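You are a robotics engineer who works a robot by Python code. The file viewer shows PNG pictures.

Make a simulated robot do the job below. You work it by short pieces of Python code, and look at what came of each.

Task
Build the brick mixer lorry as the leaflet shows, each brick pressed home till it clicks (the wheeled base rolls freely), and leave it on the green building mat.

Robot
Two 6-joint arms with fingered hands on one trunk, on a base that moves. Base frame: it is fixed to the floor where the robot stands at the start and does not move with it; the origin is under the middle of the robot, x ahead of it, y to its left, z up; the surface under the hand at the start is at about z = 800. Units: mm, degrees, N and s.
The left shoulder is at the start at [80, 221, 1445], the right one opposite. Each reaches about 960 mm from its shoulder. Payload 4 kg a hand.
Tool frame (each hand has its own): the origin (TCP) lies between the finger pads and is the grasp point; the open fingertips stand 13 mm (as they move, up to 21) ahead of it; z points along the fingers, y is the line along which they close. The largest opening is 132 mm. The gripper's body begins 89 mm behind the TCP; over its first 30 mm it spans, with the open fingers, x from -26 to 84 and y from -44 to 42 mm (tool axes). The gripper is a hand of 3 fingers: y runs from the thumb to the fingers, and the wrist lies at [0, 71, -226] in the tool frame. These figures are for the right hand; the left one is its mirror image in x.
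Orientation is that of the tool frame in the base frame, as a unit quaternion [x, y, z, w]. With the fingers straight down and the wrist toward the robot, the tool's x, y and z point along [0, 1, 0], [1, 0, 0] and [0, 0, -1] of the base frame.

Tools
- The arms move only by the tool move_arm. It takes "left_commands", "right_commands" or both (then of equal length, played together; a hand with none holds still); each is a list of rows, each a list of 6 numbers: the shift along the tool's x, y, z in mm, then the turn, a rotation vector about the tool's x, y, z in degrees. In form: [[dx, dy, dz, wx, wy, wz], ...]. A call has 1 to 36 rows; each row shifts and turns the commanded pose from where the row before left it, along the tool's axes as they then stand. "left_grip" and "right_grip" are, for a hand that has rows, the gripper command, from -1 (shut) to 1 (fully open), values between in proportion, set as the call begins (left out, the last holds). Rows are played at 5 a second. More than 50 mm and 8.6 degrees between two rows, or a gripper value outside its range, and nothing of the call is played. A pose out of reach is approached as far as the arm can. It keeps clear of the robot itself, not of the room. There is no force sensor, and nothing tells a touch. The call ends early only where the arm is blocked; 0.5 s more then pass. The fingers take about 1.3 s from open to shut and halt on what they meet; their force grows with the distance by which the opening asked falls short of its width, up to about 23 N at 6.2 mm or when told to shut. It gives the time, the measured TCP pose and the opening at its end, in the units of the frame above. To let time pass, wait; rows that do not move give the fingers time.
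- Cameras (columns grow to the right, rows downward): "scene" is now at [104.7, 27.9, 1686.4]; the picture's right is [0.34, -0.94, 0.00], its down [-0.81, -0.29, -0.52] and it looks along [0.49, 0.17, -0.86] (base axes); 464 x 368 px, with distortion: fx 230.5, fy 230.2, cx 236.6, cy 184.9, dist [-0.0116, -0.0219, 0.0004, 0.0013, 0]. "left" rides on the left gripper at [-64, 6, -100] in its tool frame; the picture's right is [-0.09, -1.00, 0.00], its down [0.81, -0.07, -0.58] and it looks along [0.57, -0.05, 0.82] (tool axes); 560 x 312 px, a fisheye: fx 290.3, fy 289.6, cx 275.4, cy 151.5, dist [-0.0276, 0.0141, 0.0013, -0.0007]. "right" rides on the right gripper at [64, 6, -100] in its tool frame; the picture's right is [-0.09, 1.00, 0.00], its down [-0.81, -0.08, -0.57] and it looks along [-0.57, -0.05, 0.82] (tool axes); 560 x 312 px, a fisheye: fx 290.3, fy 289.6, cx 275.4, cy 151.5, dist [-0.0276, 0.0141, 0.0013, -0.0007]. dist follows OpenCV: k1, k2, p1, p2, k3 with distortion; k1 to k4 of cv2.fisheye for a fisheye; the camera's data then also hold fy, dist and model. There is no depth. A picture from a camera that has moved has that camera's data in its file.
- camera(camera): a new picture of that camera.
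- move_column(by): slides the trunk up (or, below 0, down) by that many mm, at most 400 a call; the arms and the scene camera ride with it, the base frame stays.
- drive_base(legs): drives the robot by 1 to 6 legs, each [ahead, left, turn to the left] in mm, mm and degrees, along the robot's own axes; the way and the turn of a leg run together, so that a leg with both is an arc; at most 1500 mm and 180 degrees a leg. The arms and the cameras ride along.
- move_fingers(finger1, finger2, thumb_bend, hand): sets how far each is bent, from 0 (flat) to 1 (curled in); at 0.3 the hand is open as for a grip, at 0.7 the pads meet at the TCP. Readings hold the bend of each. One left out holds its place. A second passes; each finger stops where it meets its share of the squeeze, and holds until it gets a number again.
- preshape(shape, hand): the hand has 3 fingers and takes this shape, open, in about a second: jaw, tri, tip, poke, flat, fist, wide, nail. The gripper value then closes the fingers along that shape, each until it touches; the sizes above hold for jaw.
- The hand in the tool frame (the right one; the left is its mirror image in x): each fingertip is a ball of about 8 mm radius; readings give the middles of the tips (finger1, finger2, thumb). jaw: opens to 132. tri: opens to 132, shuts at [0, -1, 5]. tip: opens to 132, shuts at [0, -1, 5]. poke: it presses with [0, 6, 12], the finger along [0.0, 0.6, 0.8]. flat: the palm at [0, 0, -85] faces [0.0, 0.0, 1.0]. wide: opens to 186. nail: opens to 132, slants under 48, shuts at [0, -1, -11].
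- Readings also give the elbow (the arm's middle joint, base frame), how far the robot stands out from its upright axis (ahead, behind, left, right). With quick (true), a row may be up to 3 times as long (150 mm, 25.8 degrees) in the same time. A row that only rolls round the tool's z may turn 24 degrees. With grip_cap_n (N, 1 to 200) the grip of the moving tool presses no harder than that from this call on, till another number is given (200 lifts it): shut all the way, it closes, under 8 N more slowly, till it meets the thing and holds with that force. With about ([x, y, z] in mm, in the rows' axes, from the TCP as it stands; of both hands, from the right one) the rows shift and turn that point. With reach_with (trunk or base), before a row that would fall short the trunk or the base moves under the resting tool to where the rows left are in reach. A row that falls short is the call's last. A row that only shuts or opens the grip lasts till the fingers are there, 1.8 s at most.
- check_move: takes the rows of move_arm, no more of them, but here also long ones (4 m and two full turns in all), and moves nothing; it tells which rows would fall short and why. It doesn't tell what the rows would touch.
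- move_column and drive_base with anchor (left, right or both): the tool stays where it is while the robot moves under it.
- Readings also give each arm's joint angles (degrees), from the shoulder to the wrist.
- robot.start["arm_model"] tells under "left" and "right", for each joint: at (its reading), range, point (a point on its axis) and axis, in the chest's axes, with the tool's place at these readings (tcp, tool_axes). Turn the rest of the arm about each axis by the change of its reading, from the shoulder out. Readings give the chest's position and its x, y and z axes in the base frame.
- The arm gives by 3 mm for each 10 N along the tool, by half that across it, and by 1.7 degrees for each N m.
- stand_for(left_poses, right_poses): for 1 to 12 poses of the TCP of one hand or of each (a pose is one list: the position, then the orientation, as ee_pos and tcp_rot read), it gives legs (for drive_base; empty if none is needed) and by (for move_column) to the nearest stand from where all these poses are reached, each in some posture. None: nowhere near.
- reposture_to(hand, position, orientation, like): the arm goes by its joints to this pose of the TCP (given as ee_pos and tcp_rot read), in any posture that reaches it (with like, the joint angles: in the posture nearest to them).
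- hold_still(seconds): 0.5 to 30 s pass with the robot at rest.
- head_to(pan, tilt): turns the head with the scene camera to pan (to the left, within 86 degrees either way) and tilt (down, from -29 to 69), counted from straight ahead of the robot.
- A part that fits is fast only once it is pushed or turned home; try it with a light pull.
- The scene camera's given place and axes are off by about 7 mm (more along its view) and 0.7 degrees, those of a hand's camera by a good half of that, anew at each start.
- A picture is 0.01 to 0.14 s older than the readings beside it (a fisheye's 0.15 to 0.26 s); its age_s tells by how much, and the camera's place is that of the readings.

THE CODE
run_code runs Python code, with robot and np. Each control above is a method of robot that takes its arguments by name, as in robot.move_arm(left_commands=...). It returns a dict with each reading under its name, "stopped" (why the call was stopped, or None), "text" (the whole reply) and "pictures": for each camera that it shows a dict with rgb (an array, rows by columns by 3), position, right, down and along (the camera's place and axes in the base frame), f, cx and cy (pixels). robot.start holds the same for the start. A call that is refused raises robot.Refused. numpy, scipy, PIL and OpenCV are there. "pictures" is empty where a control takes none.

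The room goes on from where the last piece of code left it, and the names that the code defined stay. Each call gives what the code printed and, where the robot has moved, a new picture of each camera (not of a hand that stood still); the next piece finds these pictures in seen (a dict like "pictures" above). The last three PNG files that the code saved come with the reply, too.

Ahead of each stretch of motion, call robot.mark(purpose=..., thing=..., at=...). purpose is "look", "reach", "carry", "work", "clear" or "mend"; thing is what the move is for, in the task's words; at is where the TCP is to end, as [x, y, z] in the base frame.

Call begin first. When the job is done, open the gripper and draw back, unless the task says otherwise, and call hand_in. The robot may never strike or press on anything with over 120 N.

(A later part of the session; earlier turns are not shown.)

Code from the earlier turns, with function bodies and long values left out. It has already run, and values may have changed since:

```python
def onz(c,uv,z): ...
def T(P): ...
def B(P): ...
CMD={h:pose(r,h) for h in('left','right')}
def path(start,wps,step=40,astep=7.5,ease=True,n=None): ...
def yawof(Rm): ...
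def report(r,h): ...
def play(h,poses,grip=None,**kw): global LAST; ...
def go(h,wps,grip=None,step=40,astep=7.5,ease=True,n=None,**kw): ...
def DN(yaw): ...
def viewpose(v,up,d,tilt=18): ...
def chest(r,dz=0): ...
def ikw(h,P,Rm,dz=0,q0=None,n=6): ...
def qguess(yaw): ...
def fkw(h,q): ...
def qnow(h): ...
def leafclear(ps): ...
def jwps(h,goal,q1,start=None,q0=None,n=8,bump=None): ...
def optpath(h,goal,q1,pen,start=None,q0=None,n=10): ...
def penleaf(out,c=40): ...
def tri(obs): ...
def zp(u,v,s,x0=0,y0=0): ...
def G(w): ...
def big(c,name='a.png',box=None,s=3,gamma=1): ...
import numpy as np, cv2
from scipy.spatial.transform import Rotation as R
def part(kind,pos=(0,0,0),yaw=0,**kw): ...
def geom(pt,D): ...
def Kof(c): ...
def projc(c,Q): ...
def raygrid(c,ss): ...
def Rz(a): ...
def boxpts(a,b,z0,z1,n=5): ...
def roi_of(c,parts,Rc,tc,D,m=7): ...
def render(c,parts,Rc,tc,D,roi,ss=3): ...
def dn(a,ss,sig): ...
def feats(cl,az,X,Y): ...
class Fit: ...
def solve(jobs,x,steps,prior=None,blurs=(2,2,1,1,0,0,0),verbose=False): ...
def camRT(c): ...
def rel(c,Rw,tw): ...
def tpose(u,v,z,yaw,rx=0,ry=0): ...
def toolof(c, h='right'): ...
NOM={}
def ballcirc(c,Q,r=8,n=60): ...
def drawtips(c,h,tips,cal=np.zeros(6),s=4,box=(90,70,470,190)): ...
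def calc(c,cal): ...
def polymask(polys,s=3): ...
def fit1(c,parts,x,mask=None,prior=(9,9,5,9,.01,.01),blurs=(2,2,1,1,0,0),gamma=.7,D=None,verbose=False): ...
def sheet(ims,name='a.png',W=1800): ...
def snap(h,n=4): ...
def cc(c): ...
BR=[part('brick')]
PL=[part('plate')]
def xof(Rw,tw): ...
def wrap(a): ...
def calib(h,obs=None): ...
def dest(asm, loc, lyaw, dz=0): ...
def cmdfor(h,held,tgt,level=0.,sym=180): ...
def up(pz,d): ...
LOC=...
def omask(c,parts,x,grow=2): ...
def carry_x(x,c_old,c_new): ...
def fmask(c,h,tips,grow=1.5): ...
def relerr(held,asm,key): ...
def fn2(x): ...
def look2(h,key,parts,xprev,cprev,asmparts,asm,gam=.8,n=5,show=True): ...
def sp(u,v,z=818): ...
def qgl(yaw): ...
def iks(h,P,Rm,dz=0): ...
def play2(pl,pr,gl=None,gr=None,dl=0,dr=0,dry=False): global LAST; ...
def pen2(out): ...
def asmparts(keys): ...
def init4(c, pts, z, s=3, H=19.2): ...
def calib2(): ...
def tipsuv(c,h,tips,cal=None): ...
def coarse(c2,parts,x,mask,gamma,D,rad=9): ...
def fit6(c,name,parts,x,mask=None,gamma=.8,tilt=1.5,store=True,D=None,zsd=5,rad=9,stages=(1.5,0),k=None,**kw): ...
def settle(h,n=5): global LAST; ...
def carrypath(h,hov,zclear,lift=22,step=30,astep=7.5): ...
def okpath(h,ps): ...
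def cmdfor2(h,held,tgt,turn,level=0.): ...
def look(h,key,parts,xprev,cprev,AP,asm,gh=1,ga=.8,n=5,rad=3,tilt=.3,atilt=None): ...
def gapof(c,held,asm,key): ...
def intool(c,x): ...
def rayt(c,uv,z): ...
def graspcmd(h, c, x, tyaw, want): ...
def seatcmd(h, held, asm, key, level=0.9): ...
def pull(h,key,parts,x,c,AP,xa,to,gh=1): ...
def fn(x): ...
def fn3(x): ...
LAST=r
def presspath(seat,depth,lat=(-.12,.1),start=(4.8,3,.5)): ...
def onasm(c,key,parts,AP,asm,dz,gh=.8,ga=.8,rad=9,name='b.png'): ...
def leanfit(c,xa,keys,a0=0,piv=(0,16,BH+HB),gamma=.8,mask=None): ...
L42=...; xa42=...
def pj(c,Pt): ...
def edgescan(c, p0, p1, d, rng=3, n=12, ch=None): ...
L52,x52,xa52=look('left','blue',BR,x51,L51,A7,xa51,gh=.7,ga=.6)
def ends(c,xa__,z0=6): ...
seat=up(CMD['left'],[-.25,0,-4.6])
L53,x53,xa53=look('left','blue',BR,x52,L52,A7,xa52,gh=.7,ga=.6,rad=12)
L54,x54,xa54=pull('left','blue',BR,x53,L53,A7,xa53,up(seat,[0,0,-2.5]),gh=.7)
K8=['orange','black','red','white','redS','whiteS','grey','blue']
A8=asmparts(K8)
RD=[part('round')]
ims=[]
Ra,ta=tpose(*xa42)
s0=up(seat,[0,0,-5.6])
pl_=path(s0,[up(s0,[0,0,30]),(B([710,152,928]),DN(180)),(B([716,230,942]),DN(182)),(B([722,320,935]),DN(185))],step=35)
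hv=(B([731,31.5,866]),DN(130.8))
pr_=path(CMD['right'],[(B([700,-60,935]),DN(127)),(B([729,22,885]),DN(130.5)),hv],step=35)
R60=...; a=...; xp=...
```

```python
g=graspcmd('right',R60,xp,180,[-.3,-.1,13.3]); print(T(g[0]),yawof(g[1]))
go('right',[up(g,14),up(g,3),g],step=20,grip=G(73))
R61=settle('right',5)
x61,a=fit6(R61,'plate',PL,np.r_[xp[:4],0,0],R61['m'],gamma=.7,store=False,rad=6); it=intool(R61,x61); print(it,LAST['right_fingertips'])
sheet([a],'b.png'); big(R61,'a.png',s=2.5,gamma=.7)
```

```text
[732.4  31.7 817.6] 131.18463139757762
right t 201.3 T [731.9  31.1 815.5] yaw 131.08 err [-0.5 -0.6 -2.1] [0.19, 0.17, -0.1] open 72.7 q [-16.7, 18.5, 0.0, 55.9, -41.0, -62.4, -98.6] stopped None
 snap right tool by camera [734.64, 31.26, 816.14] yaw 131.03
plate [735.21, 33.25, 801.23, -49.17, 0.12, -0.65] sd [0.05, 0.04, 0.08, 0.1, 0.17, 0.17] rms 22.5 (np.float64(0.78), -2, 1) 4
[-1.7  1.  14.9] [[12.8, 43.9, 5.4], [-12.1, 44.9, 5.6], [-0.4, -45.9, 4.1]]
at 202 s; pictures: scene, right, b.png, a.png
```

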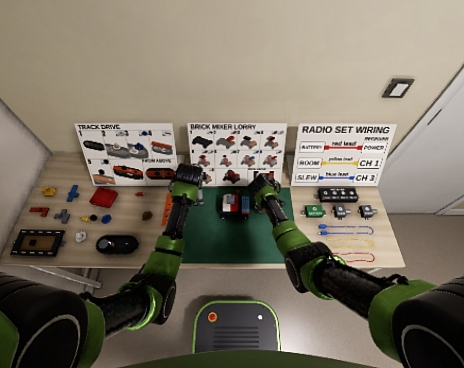

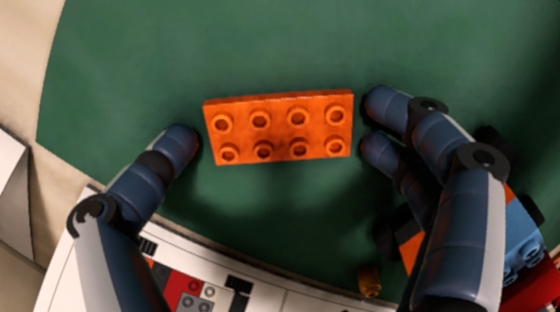

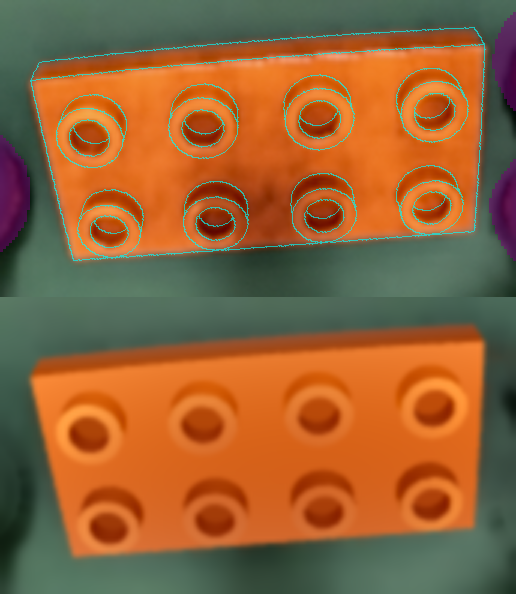

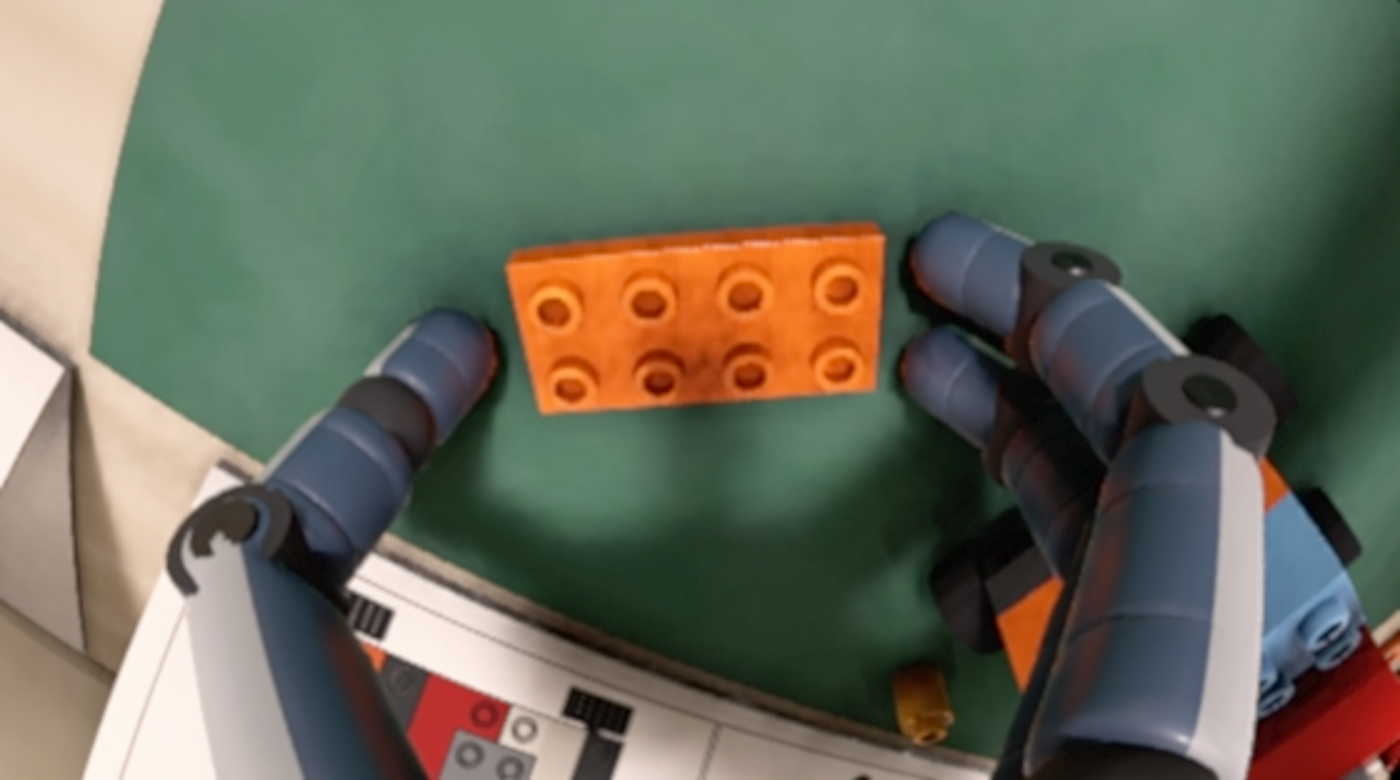

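```python
go('right',[up(CMD['right'],[.6,1.3,-2.4])],step=5,ease=False)
play('right',[CMD['right']],grip=-1)
R62=settle('right',5)
x62,a=fit6(R62,'plate',PL,x61,R62['m'],gamma=.7,store=False,rad=6,tilt=2.5); it=intool(R62,x62); print(it,LAST['right_fingertips'])
sheet([a],'b.png'); big(R62,'a.png',s=2.5,gamma=.7)
```

```text
right t 202.5 T [733.5  32.6 815.2] yaw 131.24 err [ 0.5 -0.5  0. ] [0.3, 0.2, 0.05] open 72.5 q [-16.8, 18.8, 0.0, 55.3, -41.0, -62.2, -98.5] stopped None
right t 203.4 T [734.7  32.6 815.8] yaw 131.19 err [ 1.7 -0.5  0.6] [0.11, 0.03, 0.0] open 60.3 q [-16.8, 18.9, 0.0, 55.2, -41.2, -62.2, -98.3] stopped None
 snap right tool by camera [733.89, 32.72, 816.14] yaw 131.16
plate [732.93, 32.88, 801.03, -48.98, -0.16, -0.41] sd [0.06, 0.05, 0.11, 0.12, 0.19, 0.19] rms 21.9 (np.float64(0.76), 2, -4) 5
[ 0.6  0.7 15.1] [[11.6, 37.8, 4.9], [-12.1, 37.2, 4.9], [0.7, -36.9, 3.6]]
at 204 s; pictures: scene, right, b.png, a.png
```

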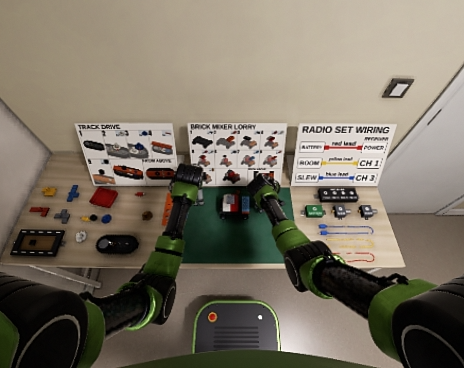

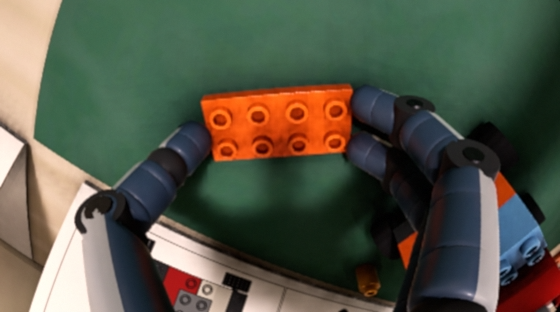

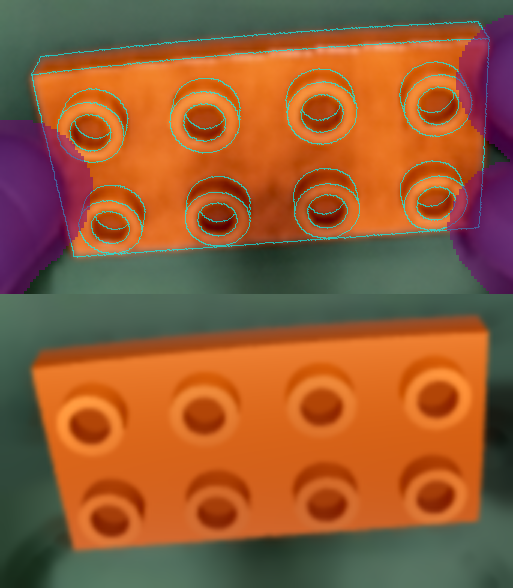

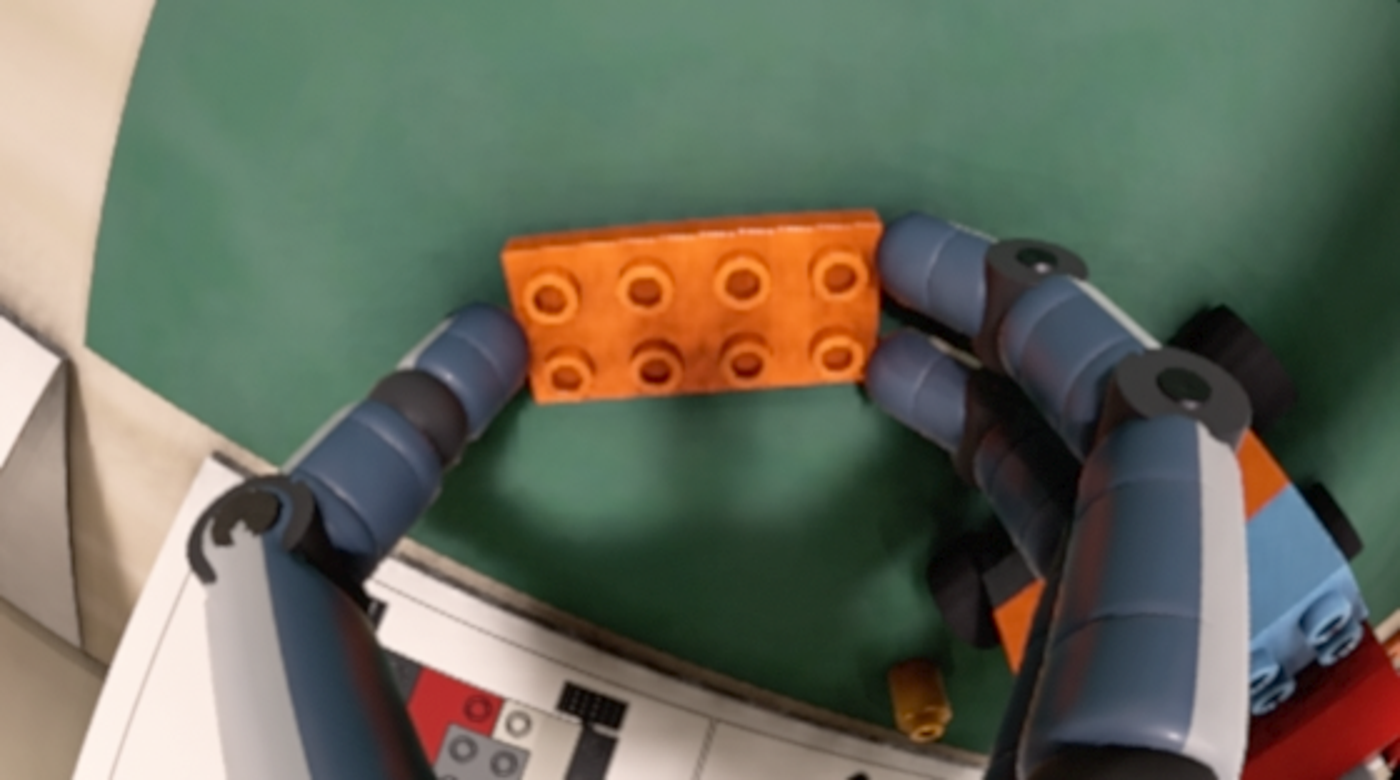

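```python
xa_=np.array([708.3,177.5,824.0,89.6])
tg=dest(xa_,*LOC['plate']); print(tg)
robot.mark(purpose='carry',thing='orange 2x4 plate',at=B(tg[:3]+[0,0,15]).tolist())
c0=CMD['right']; play('right',[up(c0,5),up(c0,13),up(c0,24)])
R63=settle('right',5)
x63,a=fit6(R63,'plate',PL,carry_x(x62,R62,R63),R63['m'],gamma=.7,store=False,rad=8,tilt=2.5); it=intool(R63,x63); print(it,LAST['right_fingertips'])
sheet([a],'b.png'); big(R63,'a.png',s=2.5,gamma=.7)
```

```text
[708.  129.5 872.  179.6]
right t 205.1 T [733.7  32.6 836.8] yaw 131.19 err [ 0.7 -0.4 -2.4] [0.11, 0.03, 0.0] open 37.0 q [-16.8, 17.3, 0.0, 61.4, -39.8, -65.7, -101.6] stopped None
 snap right tool by camera [734.17, 31.37, 836.97] yaw 131.17
plate [733.77, 32.27, 800.93, -48.61, -0.22, -1.11] sd [0.08, 0.05, 0.15, 0.16, 0.28, 0.3] rms 17.2 (np.float64(0.1), 1, -8) 14
[-0.3  0.8 36.1] [[12.1, 19.0, 4.9], [-12.1, 19.1, 5.0], [-0.3, -20.7, 3.8]]
at 206 s; pictures: scene, right, b.png, a.png
```

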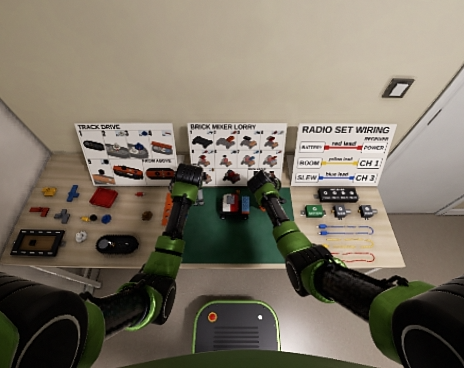

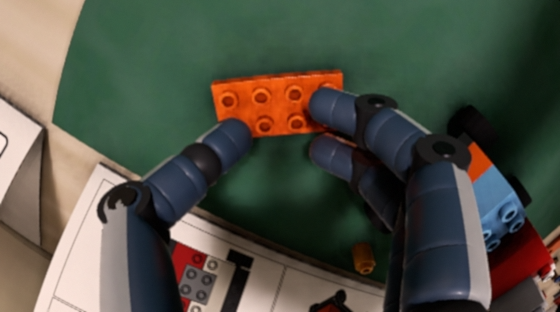

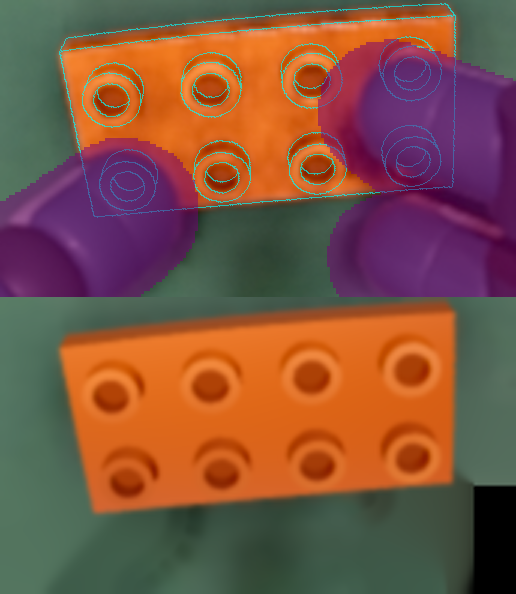

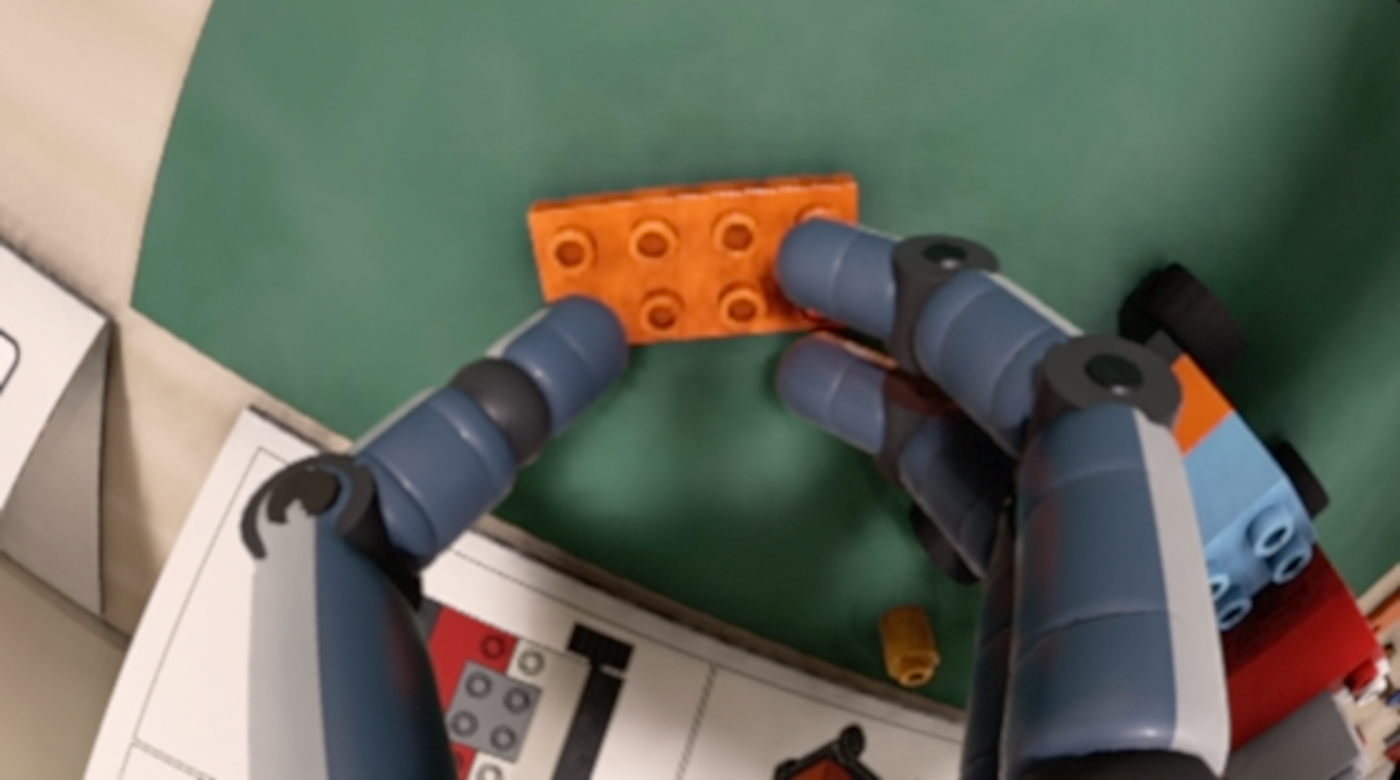

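```python
gp=(c0[0]+B([.3,-.2,-2.2]),c0[1]@R.from_rotvec([np.radians(-.8),0,0]).as_matrix())
robot.mark(purpose='mend',thing='orange 2x4 plate',at=gp[0].tolist())
play('right',[CMD['right']],grip=G(69))
play('right',[up(gp,14),up(gp,6),up(gp,2),gp])
R64=settle('right',5)
x64,a=fit6(R64,'plate',PL,x63,R64['m'],gamma=.7,store=False,rad=8,tilt=1.5); it=intool(R64,x64); print(it,LAST['right_fingertips'],LAST['chest axes'][2])
sheet([a],'b.png'); big(R64,'a.png',s=2.5,gamma=.7)
```

```text
right t 206.7 T [733.8  32.7 836.9] yaw 131.08 err [ 0.8 -0.3 -2.3] [0.08, 0.14, -0.1] open 68.8 q [-16.8, 17.3, 0.0, 61.4, -39.8, -65.7, -101.6] stopped None
right t 208.1 T [734.6  33.3 815.4] yaw 130.98 err [1.3 0.4 2.4] [-0.0, -0.12, -0.21] open 67.9 q [-16.6, 19.4, 0.0, 54.4, -40.8, -62.1, -98.5] stopped None
 snap right tool by camera [734.7, 32.1, 815.56] yaw 130.94
plate [733.89, 33.23, 800.92, -48.51, -0.01, -0.72] sd [0.04, 0.04, 0.08, 0.1, 0.17, 0.17] rms 21.5 (np.float64(0.76), 2, 1) 3
[-0.1  1.3 14.6] [[12.5, 42.7, 5.1], [-11.9, 42.8, 5.1], [0.3, -43.3, 4.1]] [0.0007, 0.0004, 1.0]
at 209 s; pictures: scene, right, b.png, a.png
```

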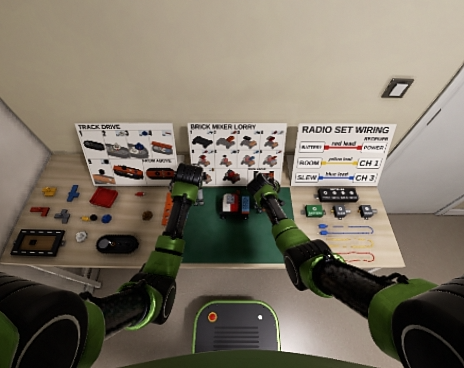

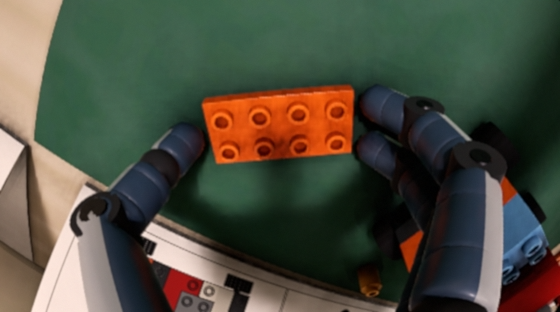

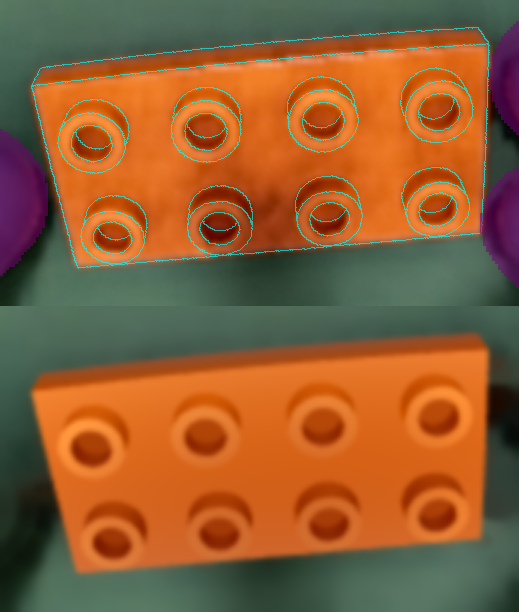

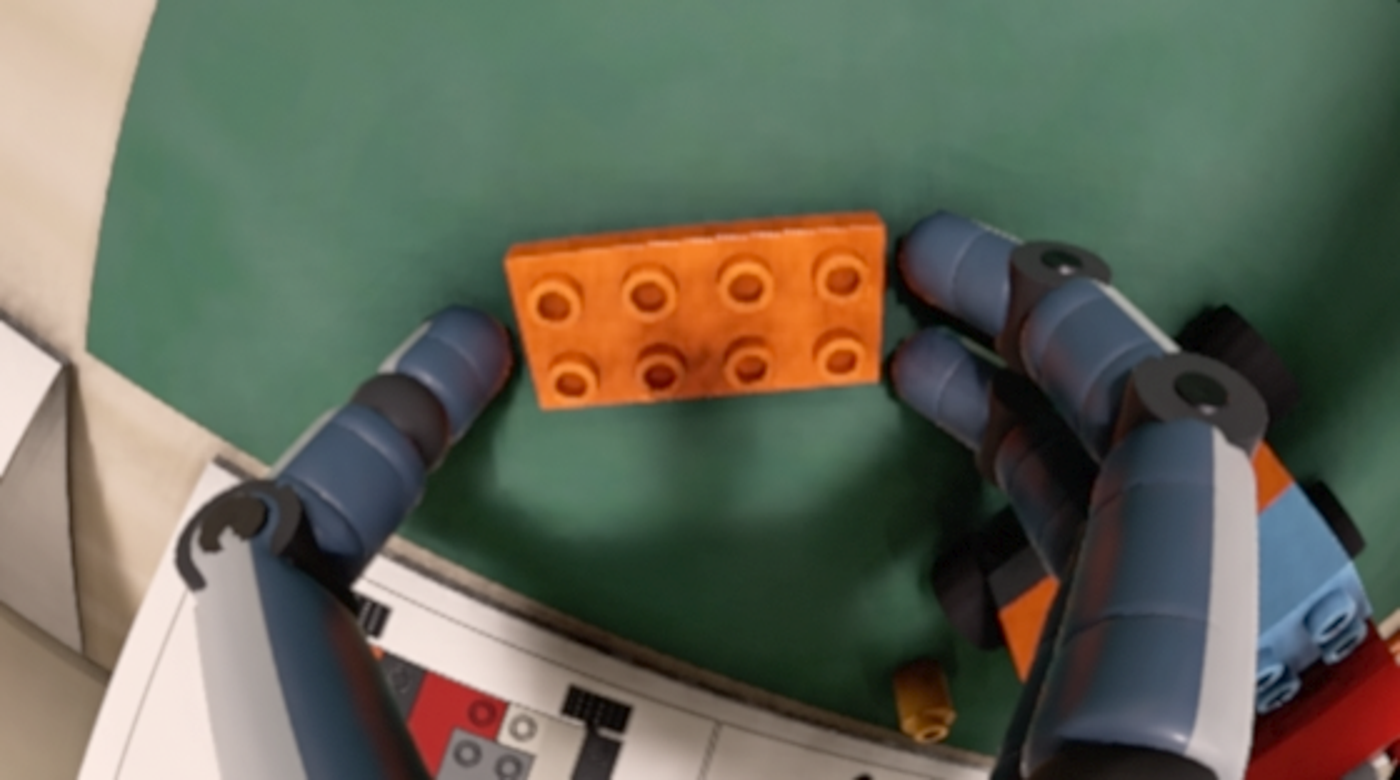

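```python
play('right',[CMD['right']],grip=-1,grip_cap_n=6)
R65=settle('right',5)
x65,a=fit6(R65,'plate',PL,x64,R65['m'],gamma=.7,store=False,rad=8,tilt=1.5); it=intool(R65,x65); print(it,LAST['right_fingertips'],LAST['right_opening'])
sheet([a],'b.png'); big(R65,'a.png',s=2.5,gamma=.7)
```

```text
right t 209.5 T [735.   32.4 816.4] yaw 131.08 err [ 1.6 -0.4  3.4] [-0.19, -0.29, -0.1] open 62.3 q [-16.7, 19.4, 0.0, 54.4, -41.1, -62.1, -98.2] stopped None
 snap right tool by camera [734.52, 34.78, 816.49] yaw 130.90
plate [734.56, 33.14, 801.67, -49.4, 0.07, -0.45] sd [0.07, 0.04, 0.11, 0.11, 0.19, 0.19] rms 22.1 (np.float64(0.74), -1, 2) 4
[ 1.1 -1.4 14.8] [[12.0, 34.7, 5.1], [-11.8, 35.0, 4.6], [0.0, -42.5, 4.1]] 60.0
at 210 s; pictures: scene, right, b.png, a.png
```

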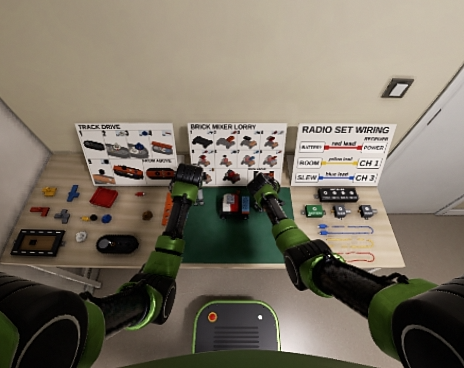

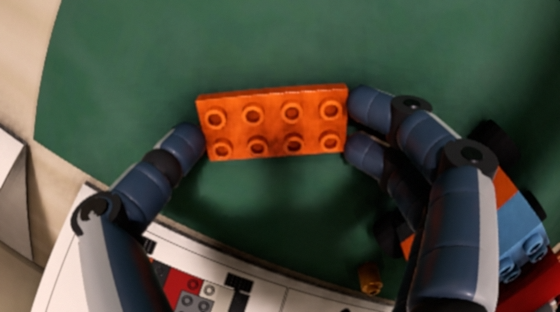

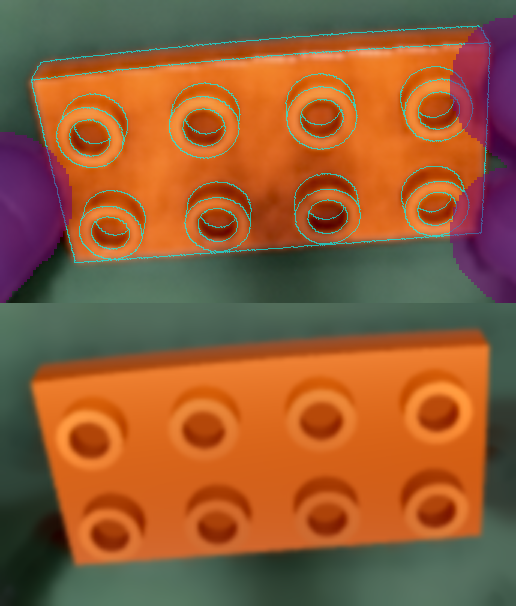

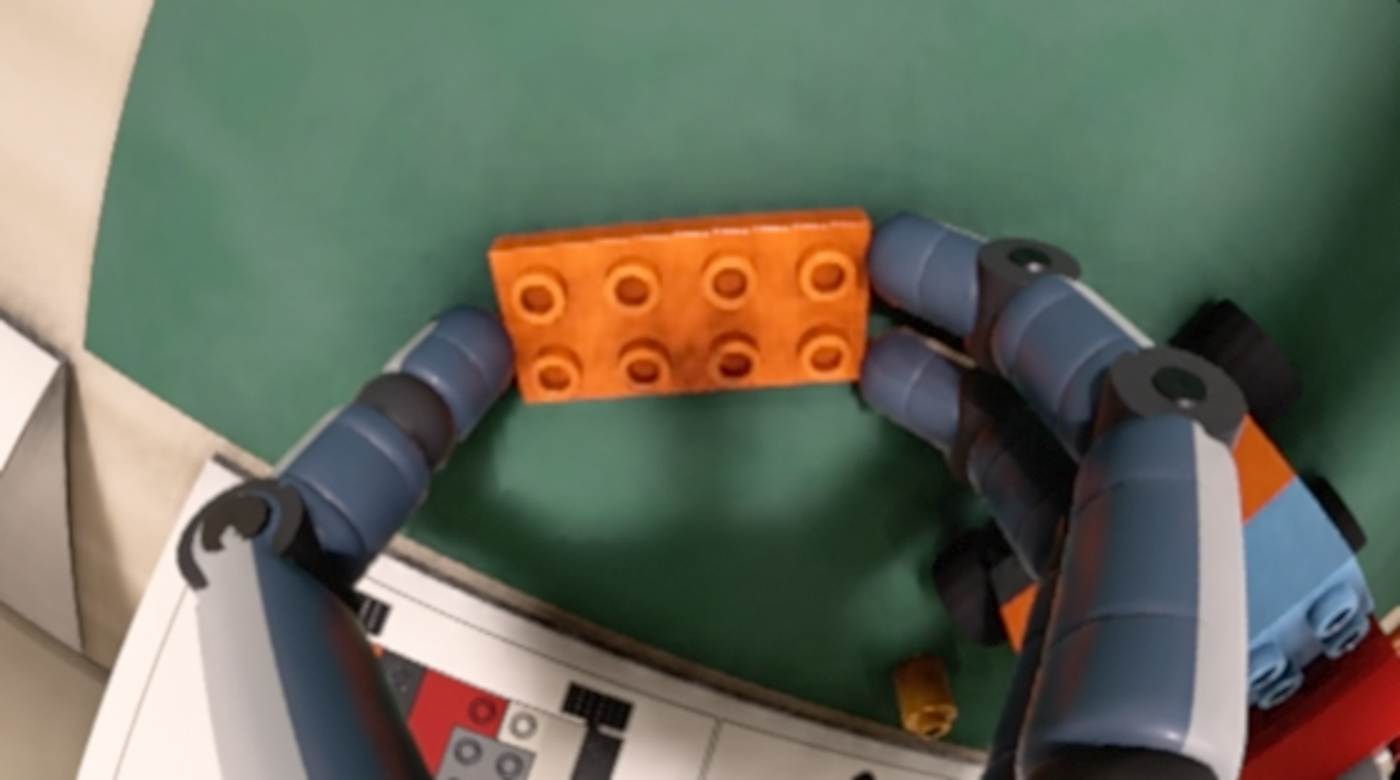

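```python
c1=CMD['right']; play('right',[up(c1,3),up(c1,6),up(c1,10),up(c1,16)])
R66=settle('right',5)
print(LAST['right_fingertips'],LAST['right_opening'])
x66,a=fit6(R66,'plate',PL,carry_x(x65,R65,R66),R66['m'],gamma=.7,store=False,rad=10,tilt=2.5); it=intool(R66,x66); print(it)
sheet([a],'b.png'); big(R66,'a.png',s=2.5,gamma=.7)
```

```text
right t 211.4 T [733.3  31.4 826.8] yaw 130.98 err [-0.1 -1.5 -2.2] [0.16, 0.16, -0.21] open 40.3 q [-16.4, 18.2, 0.0, 58.5, -39.4, -64.2, -100.8] stopped None
 snap right tool by camera [732.9, 31.62, 826.49] yaw 130.97
[[12.0, 17.9, 6.4], [-12.3, 20.3, 5.0], [0.2, -27.6, 3.6]] 27.7
plate [731.99, 33.06, 800.78, -49.09, 0.23, -0.67] sd [0.07, 0.05, 0.12, 0.14, 0.24, 0.23] rms 15.4 (np.float64(0.39), 7, -10) 9
[-0.3  1.2 25.7]
at 212 s; pictures: scene, right, b.png, a.png
```

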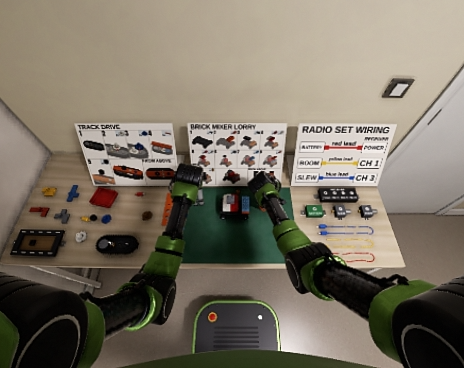

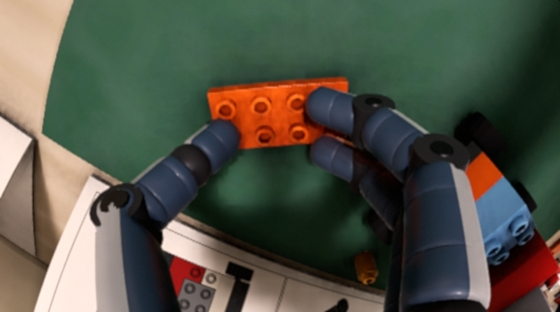

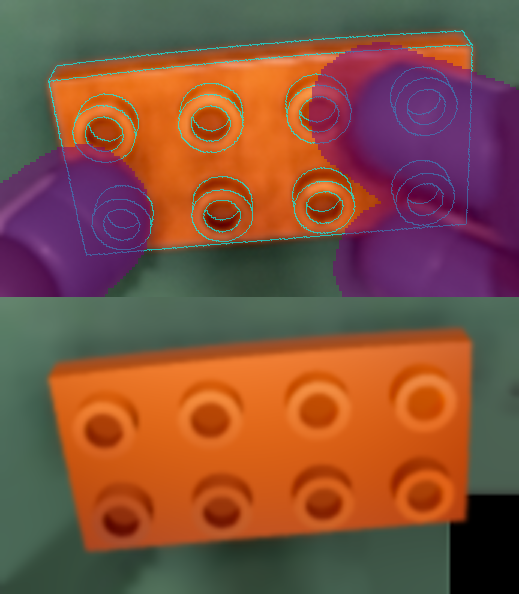

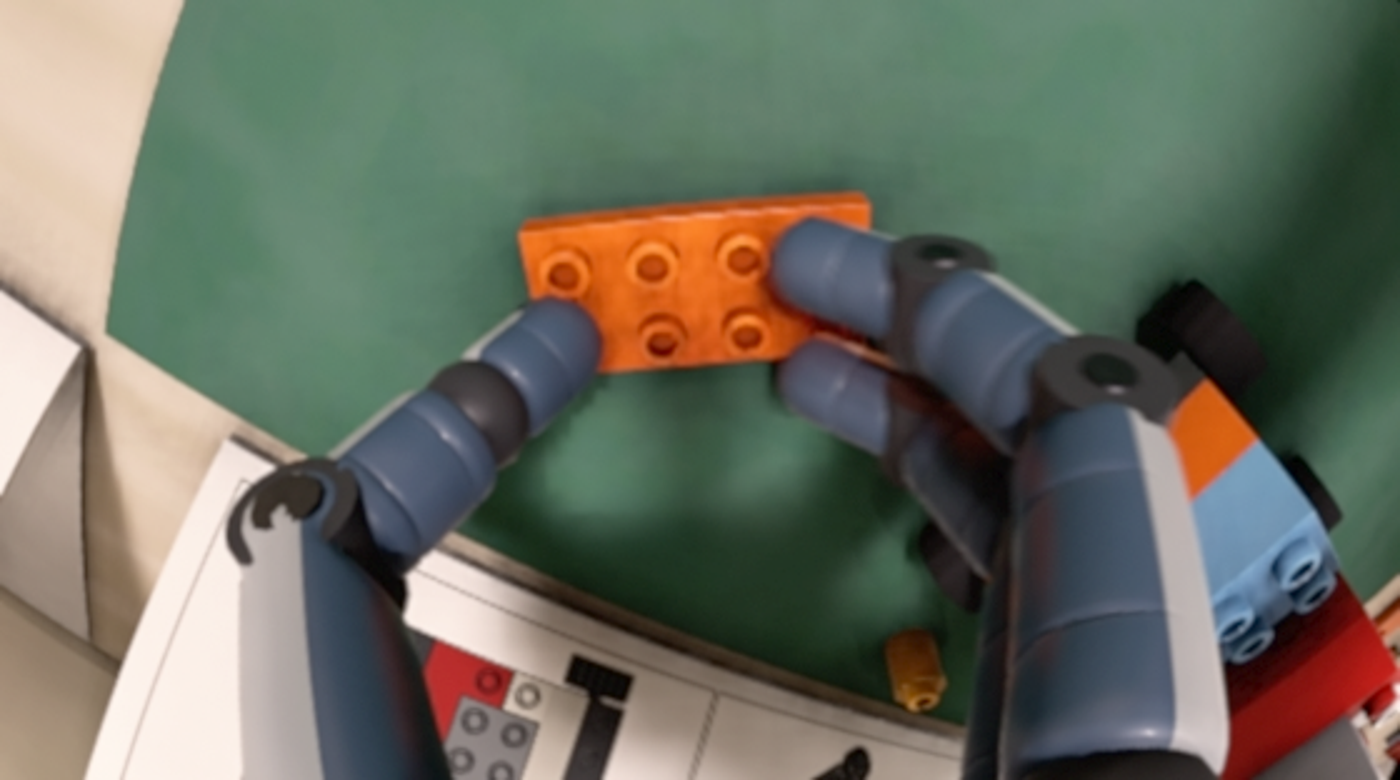

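```python
for h in ('right','left'):
  for dz in (0,-40,-70):
    for P_,yw in (([733,33,800],40.8),([733,33,850],40.8),([733,33,800],220.8),([708,194,915],60),([708,194,915],90),([708,194,935],90),([708,194,915],270),([708,194,930],180),([708,194,930],150)):
        q=iks(h,B(P_),DN(yw),dz); print(h,dz,P_,yw,None if q is None else np.round(q).astype(int).tolist())
print(robot.start['arm_model']['right']['range'] if 'range' in robot.start['arm_model']['right'] else robot.start['arm_model']['right'].keys())
print(LAST['text'])
```

```text
right 0 [733, 33, 800] 40.8 None
right 0 [733, 33, 850] 40.8 None
right 0 [733, 33, 800] 220.8 [-5, 16, 0, 56, 33, -43, 126]
right 0 [708, 194, 915] 60 [-31, 43, 0, 32, -19, -110, -30]
right 0 [708, 194, 915] 90 [-34, 35, 0, 46, -33, -104, -58]
right 0 [708, 194, 935] 90 [-34, 34, 0, 52, -34, -107, -60]
right 0 [708, 194, 915] 270 [-20, 21, 0, 68, 38, -77, 106]
right 0 [708, 194, 930] 180 [-31, 15, 0, 79, -22, -61, -144]
right 0 [708, 194, 930] 150 [-34, 20, 0, 73, -37, -76, -112]
right -40 [733, 33, 800] 40.8 None
right -40 [733, 33, 850] 40.8 [-14, 36, 0, 39, -19, -111, -29]
right -40 [733, 33, 800] 220.8 [-5, 13, 0, 67, 29, -50, 132]
right -40 [708, 194, 915] 60 None
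right -40 [708, 194, 915] 90 [-34, 33, 0, 56, -35, -110, -63]
right -40 [708, 194, 935] 90 [-34, 33, 0, 60, -36, -113, -65]
right -40 [708, 194, 915] 270 [-20, 21, 0, 76, 37, -82, 110]
right -40 [708, 194, 930] 180 [-31, 16, 0, 86, -21, -67, -147]
right -40 [708, 194, 930] 150 [-34, 20, 0, 80, -36, -81, -116]
right -70 [733, 33, 800] 40.8 [-14, 40, 0, 30, -18, -105, -26]
right -70 [733, 33, 850] 40.8 None
right -70 [733, 33, 800] 220.8 [-5, 12, 0, 74, 27, -55, 135]
right -70 [708, 194, 915] 60 None
right -70 [708, 194, 915] 90 [-34, 33, 0, 62, -36, -115, -66]
right -70 [708, 194, 935] 90 None
right -70 [708, 194, 915] 270 [-20, 21, 0, 80, 37, -86, 113]
right -70 [708, 194, 930] 180 [-31, 16, 0, 90, -21, -72, -148]
right -70 [708, 194, 930] 150 [-34, 20, 0, 84, -36, -85, -119]
left 0 [733, 33, 800] 40.8 None
left 0 [733, 33, 850] 40.8 None
left 0 [733, 33, 800] 220.8 None
left 0 [708, 194, 915] 60 [-14, 25, 0, 63, 39, -98, 76]
left 0 [708, 194, 915] 90 [-14, 18, 0, 73, 39, -82, 102]
left 0 [708, 194, 935] 90 [-14, 18, 0, 76, 39, -84, 104]
left 0 [708, 194, 915] 270 [-29, 28, 0, 58, -36, -105, -65]
left 0 [708, 194, 930] 180 [-25, 11, 0, 85, -18, -60, -151]
left 0 [708, 194, 930] 150 [-21, 10, 0, 86, 7, -57, 169]
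left -40 [733, 33, 800] 40.8 None
left -40 [733, 33, 850] 40.8 None
left -40 [733, 33, 800] 220.8 None
left -40 [708, 194, 915] 60 [-14, 24, 0, 70, 40, -104, 81]
left -40 [708, 194, 915] 90 [-14, 18, 0, 80, 39, -87, 106]
left -40 [708, 194, 935] 90 [-14, 18, 0, 83, 39, -90, 108]
left -40 [708, 194, 915] 270 [-29, 27, 0, 66, -37, -111, -69]
left -40 [708, 194, 930] 180 [-25, 11, 0, 92, -17, -67, -153]
left -40 [708, 194, 930] 150 [-20, 11, 0, 93, 7, -64, 170]
left -70 [733, 33, 800] 40.8 None
left -70 [733, 33, 850] 40.8 None
left -70 [733, 33, 800] 220.8 None
left -70 [708, 194, 915] 60 [-14, 24, 0, 75, 41, -108, 84]
left -70 [708, 194, 915] 90 [-14, 18, 0, 84, 39, -91, 109]
left -70 [708, 194, 935] 90 [-14, 19, 0, 87, 39, -93, 111]
left -70 [708, 194, 915] 270 [-29, 27, 0, 71, -38, -115, -73]
left -70 [708, 194, 930] 180 [-25, 12, 0, 96, -17, -71, -155]
left -70 [708, 194, 930] 150 [-20, 11, 0, 97, 7, -69, 170]
[[-107.0, 107.0], [-66.0, 124.0], [0.0, 0.0], [2.0, 147.0], [-164.0, 164.0], [-115.0, 115.0], [-172.0, 172.0]]
time: 212.0
left_ee_pos: [655.7, 442.4, 933.0]
left_tcp_rot: [0.793, -0.609, 0.001, 0.001]
left_opening: 77.6
left_shape: jaw
left_bend: [0.47, 0.47, 0.46]
left_fingertips: [[-12.0, 47.5, 5.0], [12.6, 45.9, 5.4], [0.3, -47.7, 4.7]]
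left_joint angles: [-9.9, 6.8, 0.0, 91.6, -10.8, -59.7, -162.9]
left_elbow: [238.2, 424.7, 1149.2]
right_ee_pos: [716.2, 159.3, 826.8]
right_tcp_rot: [-0.431, 0.902, 0.008, -0.004]
right_opening: 27.7
right_shape: jaw
right_bend: [0.64, 0.63, 0.6]
right_fingertips: [[12.0, 17.9, 6.4], [-12.3, 20.3, 5.0], [0.2, -27.6, 3.6]]
right_joint angles: [-16.4, 18.2, 0.0, 58.5, -39.4, -64.2, -100.8]
right_elbow: [370.9, 55.6, 1169.9]
trunk travel left (down, up): [-768.0, 72.0]
robot x, y, heading: [119.4, 194.0, 9.9]
stands out: [649.0, 290.0, 304.0, 310.0]
chest position: [120.3, 192.0, 1515.4]
chest axes: [[0.9846, 0.1751, -0.0024], [-0.1751, 0.9846, -0.0002], [0.0024, 0.0006, 1.0]]
head pan, tilt: [0.1, 58.0]
at 212 s; pictures: none, as the robot has not moved
```

```python
for dz in (-40,-50,-60,-70,-80):
    print(dz,[ (z,None if (q:=iks('right',B([733,33,z]),DN(41.5),dz)) is None else (int(q[3]),int(q[5]))) for z in (796,806,816,826,836,846)])
for dz in (-50,-60,-70):
    print(dz,[ (yw,z,None if (q:=iks('right',B([708,194,z]),DN(yw),dz)) is None else (int(q[3]),int(q[5]))) for yw in (90,100,110) for z in (915,945)])
    print('   left',[ (yw,None if (q:=iks('left',B([793.5,161,823]),DN(yw),dz)) is None else (int(q[3]),int(q[5]),int(q[6]))) for yw in (175,185,200)], [(None if (q:=iks('left',B([708,v,z]),DN(180),dz)) is None else (int(q[3]),int(q[5]),int(q[6]))) for v,z in ((194,950),(130,885))])
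```

```text
-40 [(796, None), (806, None), (816, (15, -97)), (826, (27, -103)), (836, (33, -107)), (846, (37, -110))]
-50 [(796, None), (806, (15, -97)), (816, (27, -103)), (826, (33, -107)), (836, (37, -110)), (846, (41, -112))]
-60 [(796, (15, -97)), (806, (27, -103)), (816, (33, -107)), (826, (37, -110)), (836, (41, -112)), (846, (44, -114))]
-70 [(796, (27, -103)), (806, (33, -107)), (816, (37, -110)), (826, (41, -112)), (836, (44, -114)), (846, None)]
-80 [(796, (33, -107)), (806, (37, -110)), (816, (41, -112)), (826, (44, -114)), (836, None), (846, None)]
-50 [(90, 915, (58, -111)), (90, 945, None), (100, 915, (62, -107)), (100, 945, (67, -111)), (110, 915, (65, -102)), (110, 945, (70, -106))]
   left [(175, (48, -40, -151)), (185, (46, -44, -135)), (200, (41, -51, -115))] [(95, -71, -154), (79, -61, -143)]
-60 [(90, 915, (60, -113)), (90, 945, None), (100, 915, (63, -108)), (100, 945, (68, -112)), (110, 915, (67, -103)), (110, 945, (72, -107))]
   left [(175, (51, -43, -152)), (185, (49, -46, -137)), (200, (44, -53, -117))] [(96, -72, -155), (81, -63, -143)]
-70 [(90, 915, (62, -114)), (90, 945, None), (100, 915, (65, -110)), (100, 945, (70, -113)), (110, 915, (69, -105)), (110, 945, (73, -108))]
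   left [(175, (54, -45, -153)), (185, (52, -48, -138)), (200, (48, -55, -119))] [(98, -74, -155), (82, -65, -144)]
at 212 s; pictures: none, as the robot has not moved
```

```python
hv=(B([732.5,33,902]),DN(42))
ps=path(CMD['right'],[up(CMD['right'],14),(B([732.5,33,880]),DN(85)),hv],step=30,astep=8)
if okpath('right',ps):
    robot.mark(purpose='mend',thing='orange 2x4 plate',at=B([732.5,33,803]).tolist())
    play('right',ps,grip=G(60),grip_cap_n=5)
    LAST=robot.preshape(shape='nail',hand='right'); print(LAST['right_fingertips'],LAST['right_opening'])
    LAST=robot.move_column(by=-65,anchor='left'); print(LAST['stopped'],T(LAST['right_ee_pos']),T(LAST['left_ee_pos']),LAST['chest position'])
    CMD['right']=up(CMD['right'],-65)
    play('right',[up(CMD['right'],-3),up(CMD['right'],-6)],grip=G(42))
    R67=settle('right',5); print(LAST['right_fingertips'],LAST['right_opening'],LAST['right_bend'])
    x67,a=fit6(R67,'plate',PL,np.r_[x66[:4],0,0],None,gamma=.7,store=False,rad=10,tilt=.5); print(intool(R67,x67))
    sheet([a],'b.png'); big(R67,'a.png',s=2.5,gamma=.7)
```

```text
14 rows; bad [] J6 min -114.0 J7 max 102.0
right t 215.6 T [733.   31.3 900.4] yaw 41.83 err [ 0.5 -1.7 -1.6] [0.11, 0.2, -0.17] open 59.0 q [-13.4, 33.5, 0.0, 46.6, -19.8, -115.1, -31.4] stopped None
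[[12.2, 71.5, 6.1], [-12.4, 72.3, 6.3], [0.6, -74.3, 4.1]] 130.3
None [733.   31.1 836.4] [723.2 320.9 933.3] [121.9, 193.3, 1450.4]
right t 219.1 T [733.7  31.8 829.9] yaw 41.98 err [ 1.2 -1.2 -1.1] [0.01, 0.26, -0.02] open 78.4 q [-13.4, 34.1, 0.0, 44.6, -19.5, -113.8, -30.9] stopped None
 snap right tool by camera [733.57, 33.53, 829.61] yaw 41.99
[[12.2, 32.3, -10.2], [-11.3, 29.9, -10.0], [-0.3, -32.0, -10.9]] 47.8 [0.59, 0.6, 0.48]
plate [734.48, 33.47, 801.55, -49.07, 0.39, -0.17] sd [0.08, 0.1, 0.2, 0.1, 0.28, 0.3] rms 36.5 (np.float64(0.71), 4, 3) 5
[-0.7  0.6 28.1]
at 220 s; pictures: scene, right, b.png, a.png
```

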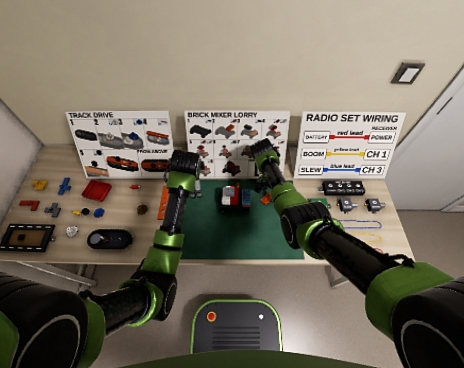

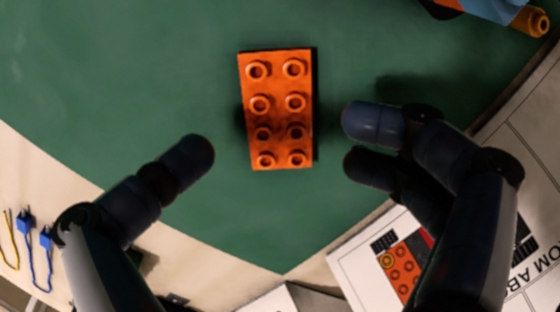

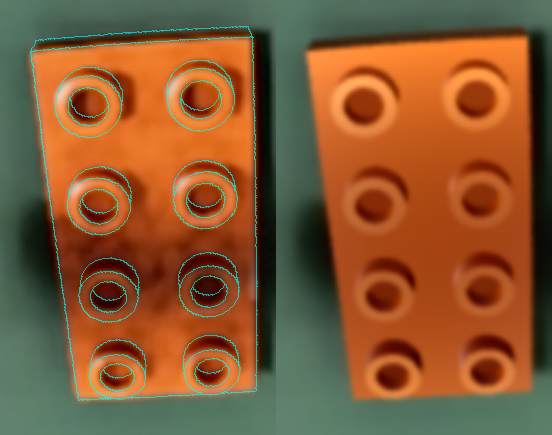

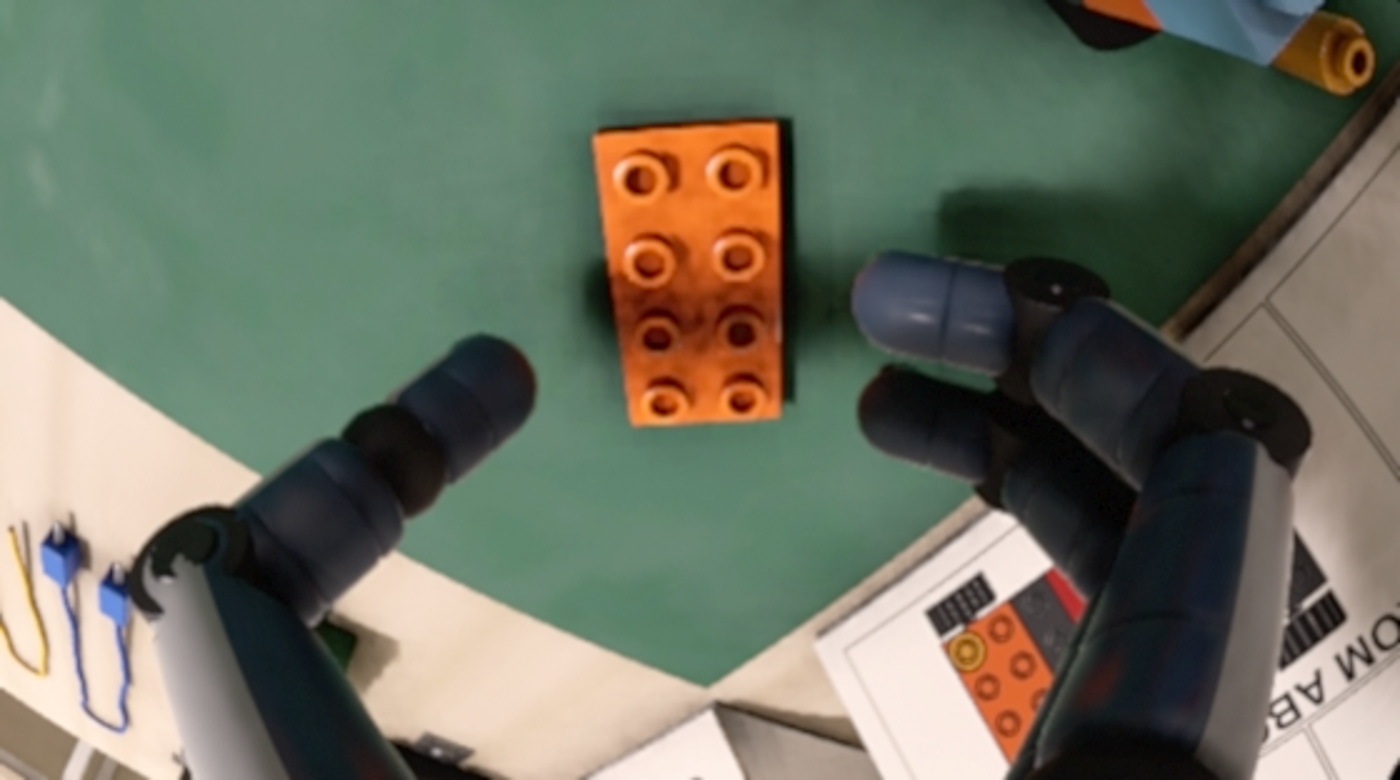

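```python
g=graspcmd('right',R67,x67,90,[0,.3,-2.0]); print(T(g[0]),yawof(g[1]), iks('right',*g))
play('right',[up(g,21),up(g,11),up(g,4),up(g,1.5),g])
R68=settle('right',5); print(LAST['right_fingertips'],LAST['right_opening'],LAST['right_bend'],LAST['chest axes'][2])
def nmask(c,h,tips,grow=1.5):
    m=np.zeros((312,560),np.uint8); Rtc,ptc=NOM[h]
    for i,t in enumerate(np.array(tips,float)):
        sg=-1 if i==2 else 1; k1=t+[0,sg*28,-22]; k2=k1+[0,sg*8,-25]
        for a,b,r0,r1 in((t,k1,8.5,10),(k1,k2,10,10.5)):
            for s in np.linspace(0,1,14):
                Q=(a+(b-a)*s-ptc)@Rtc; cv2.fillConvexPoly(m,ballcirc(c,Q,r0+(r1-r0)*s+grow,20).round().astype(np.int32),1)
    return m>0
R68['m']=nmask(R68,'right',LAST['right_fingertips'])
x68,a=fit6(R68,'plate',PL,np.r_[x67[:4],0,0],R68['m'],gamma=.7,store=False,rad=10,tilt=.5); print(intool(R68,x68))
sheet([a],'b.png'); big(R68,'a.png',s=2.5,gamma=.7)
```

```text
[733.2  32.7 800.9] 40.940455814595914 [ -13.4   39.8    0.    28.7  -17.9 -104.6  -26.4]
right t 221.1 T [733.8  31.1 800. ] yaw 40.89 err [ 0.6 -1.6 -0.9] [0.07, 0.36, -0.05] open 42.0 q [-13.3, 38.8, 0.0, 30.6, -18.1, -105.5, -26.9] stopped None
 snap right tool by camera [735.5, 32.41, 800.1] yaw 41.00
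[[11.4, 28.3, -9.6], [-11.8, 29.1, -10.8], [0.0, -29.5, -12.0]] 42.3 [0.61, 0.61, 0.48] [0.0023, 0.0006, 1.0]
plate [735.92, 33.04, 801.32, -49.1, 0.15, -0.25] sd [0.07, 0.08, 0.14, 0.09, 0.22, 0.23] rms 38.3 (np.float64(0.66), 2, 2) 3
[ 0.2  0.7 -1.2]
at 222 s; pictures: scene, right, b.png, a.png
```

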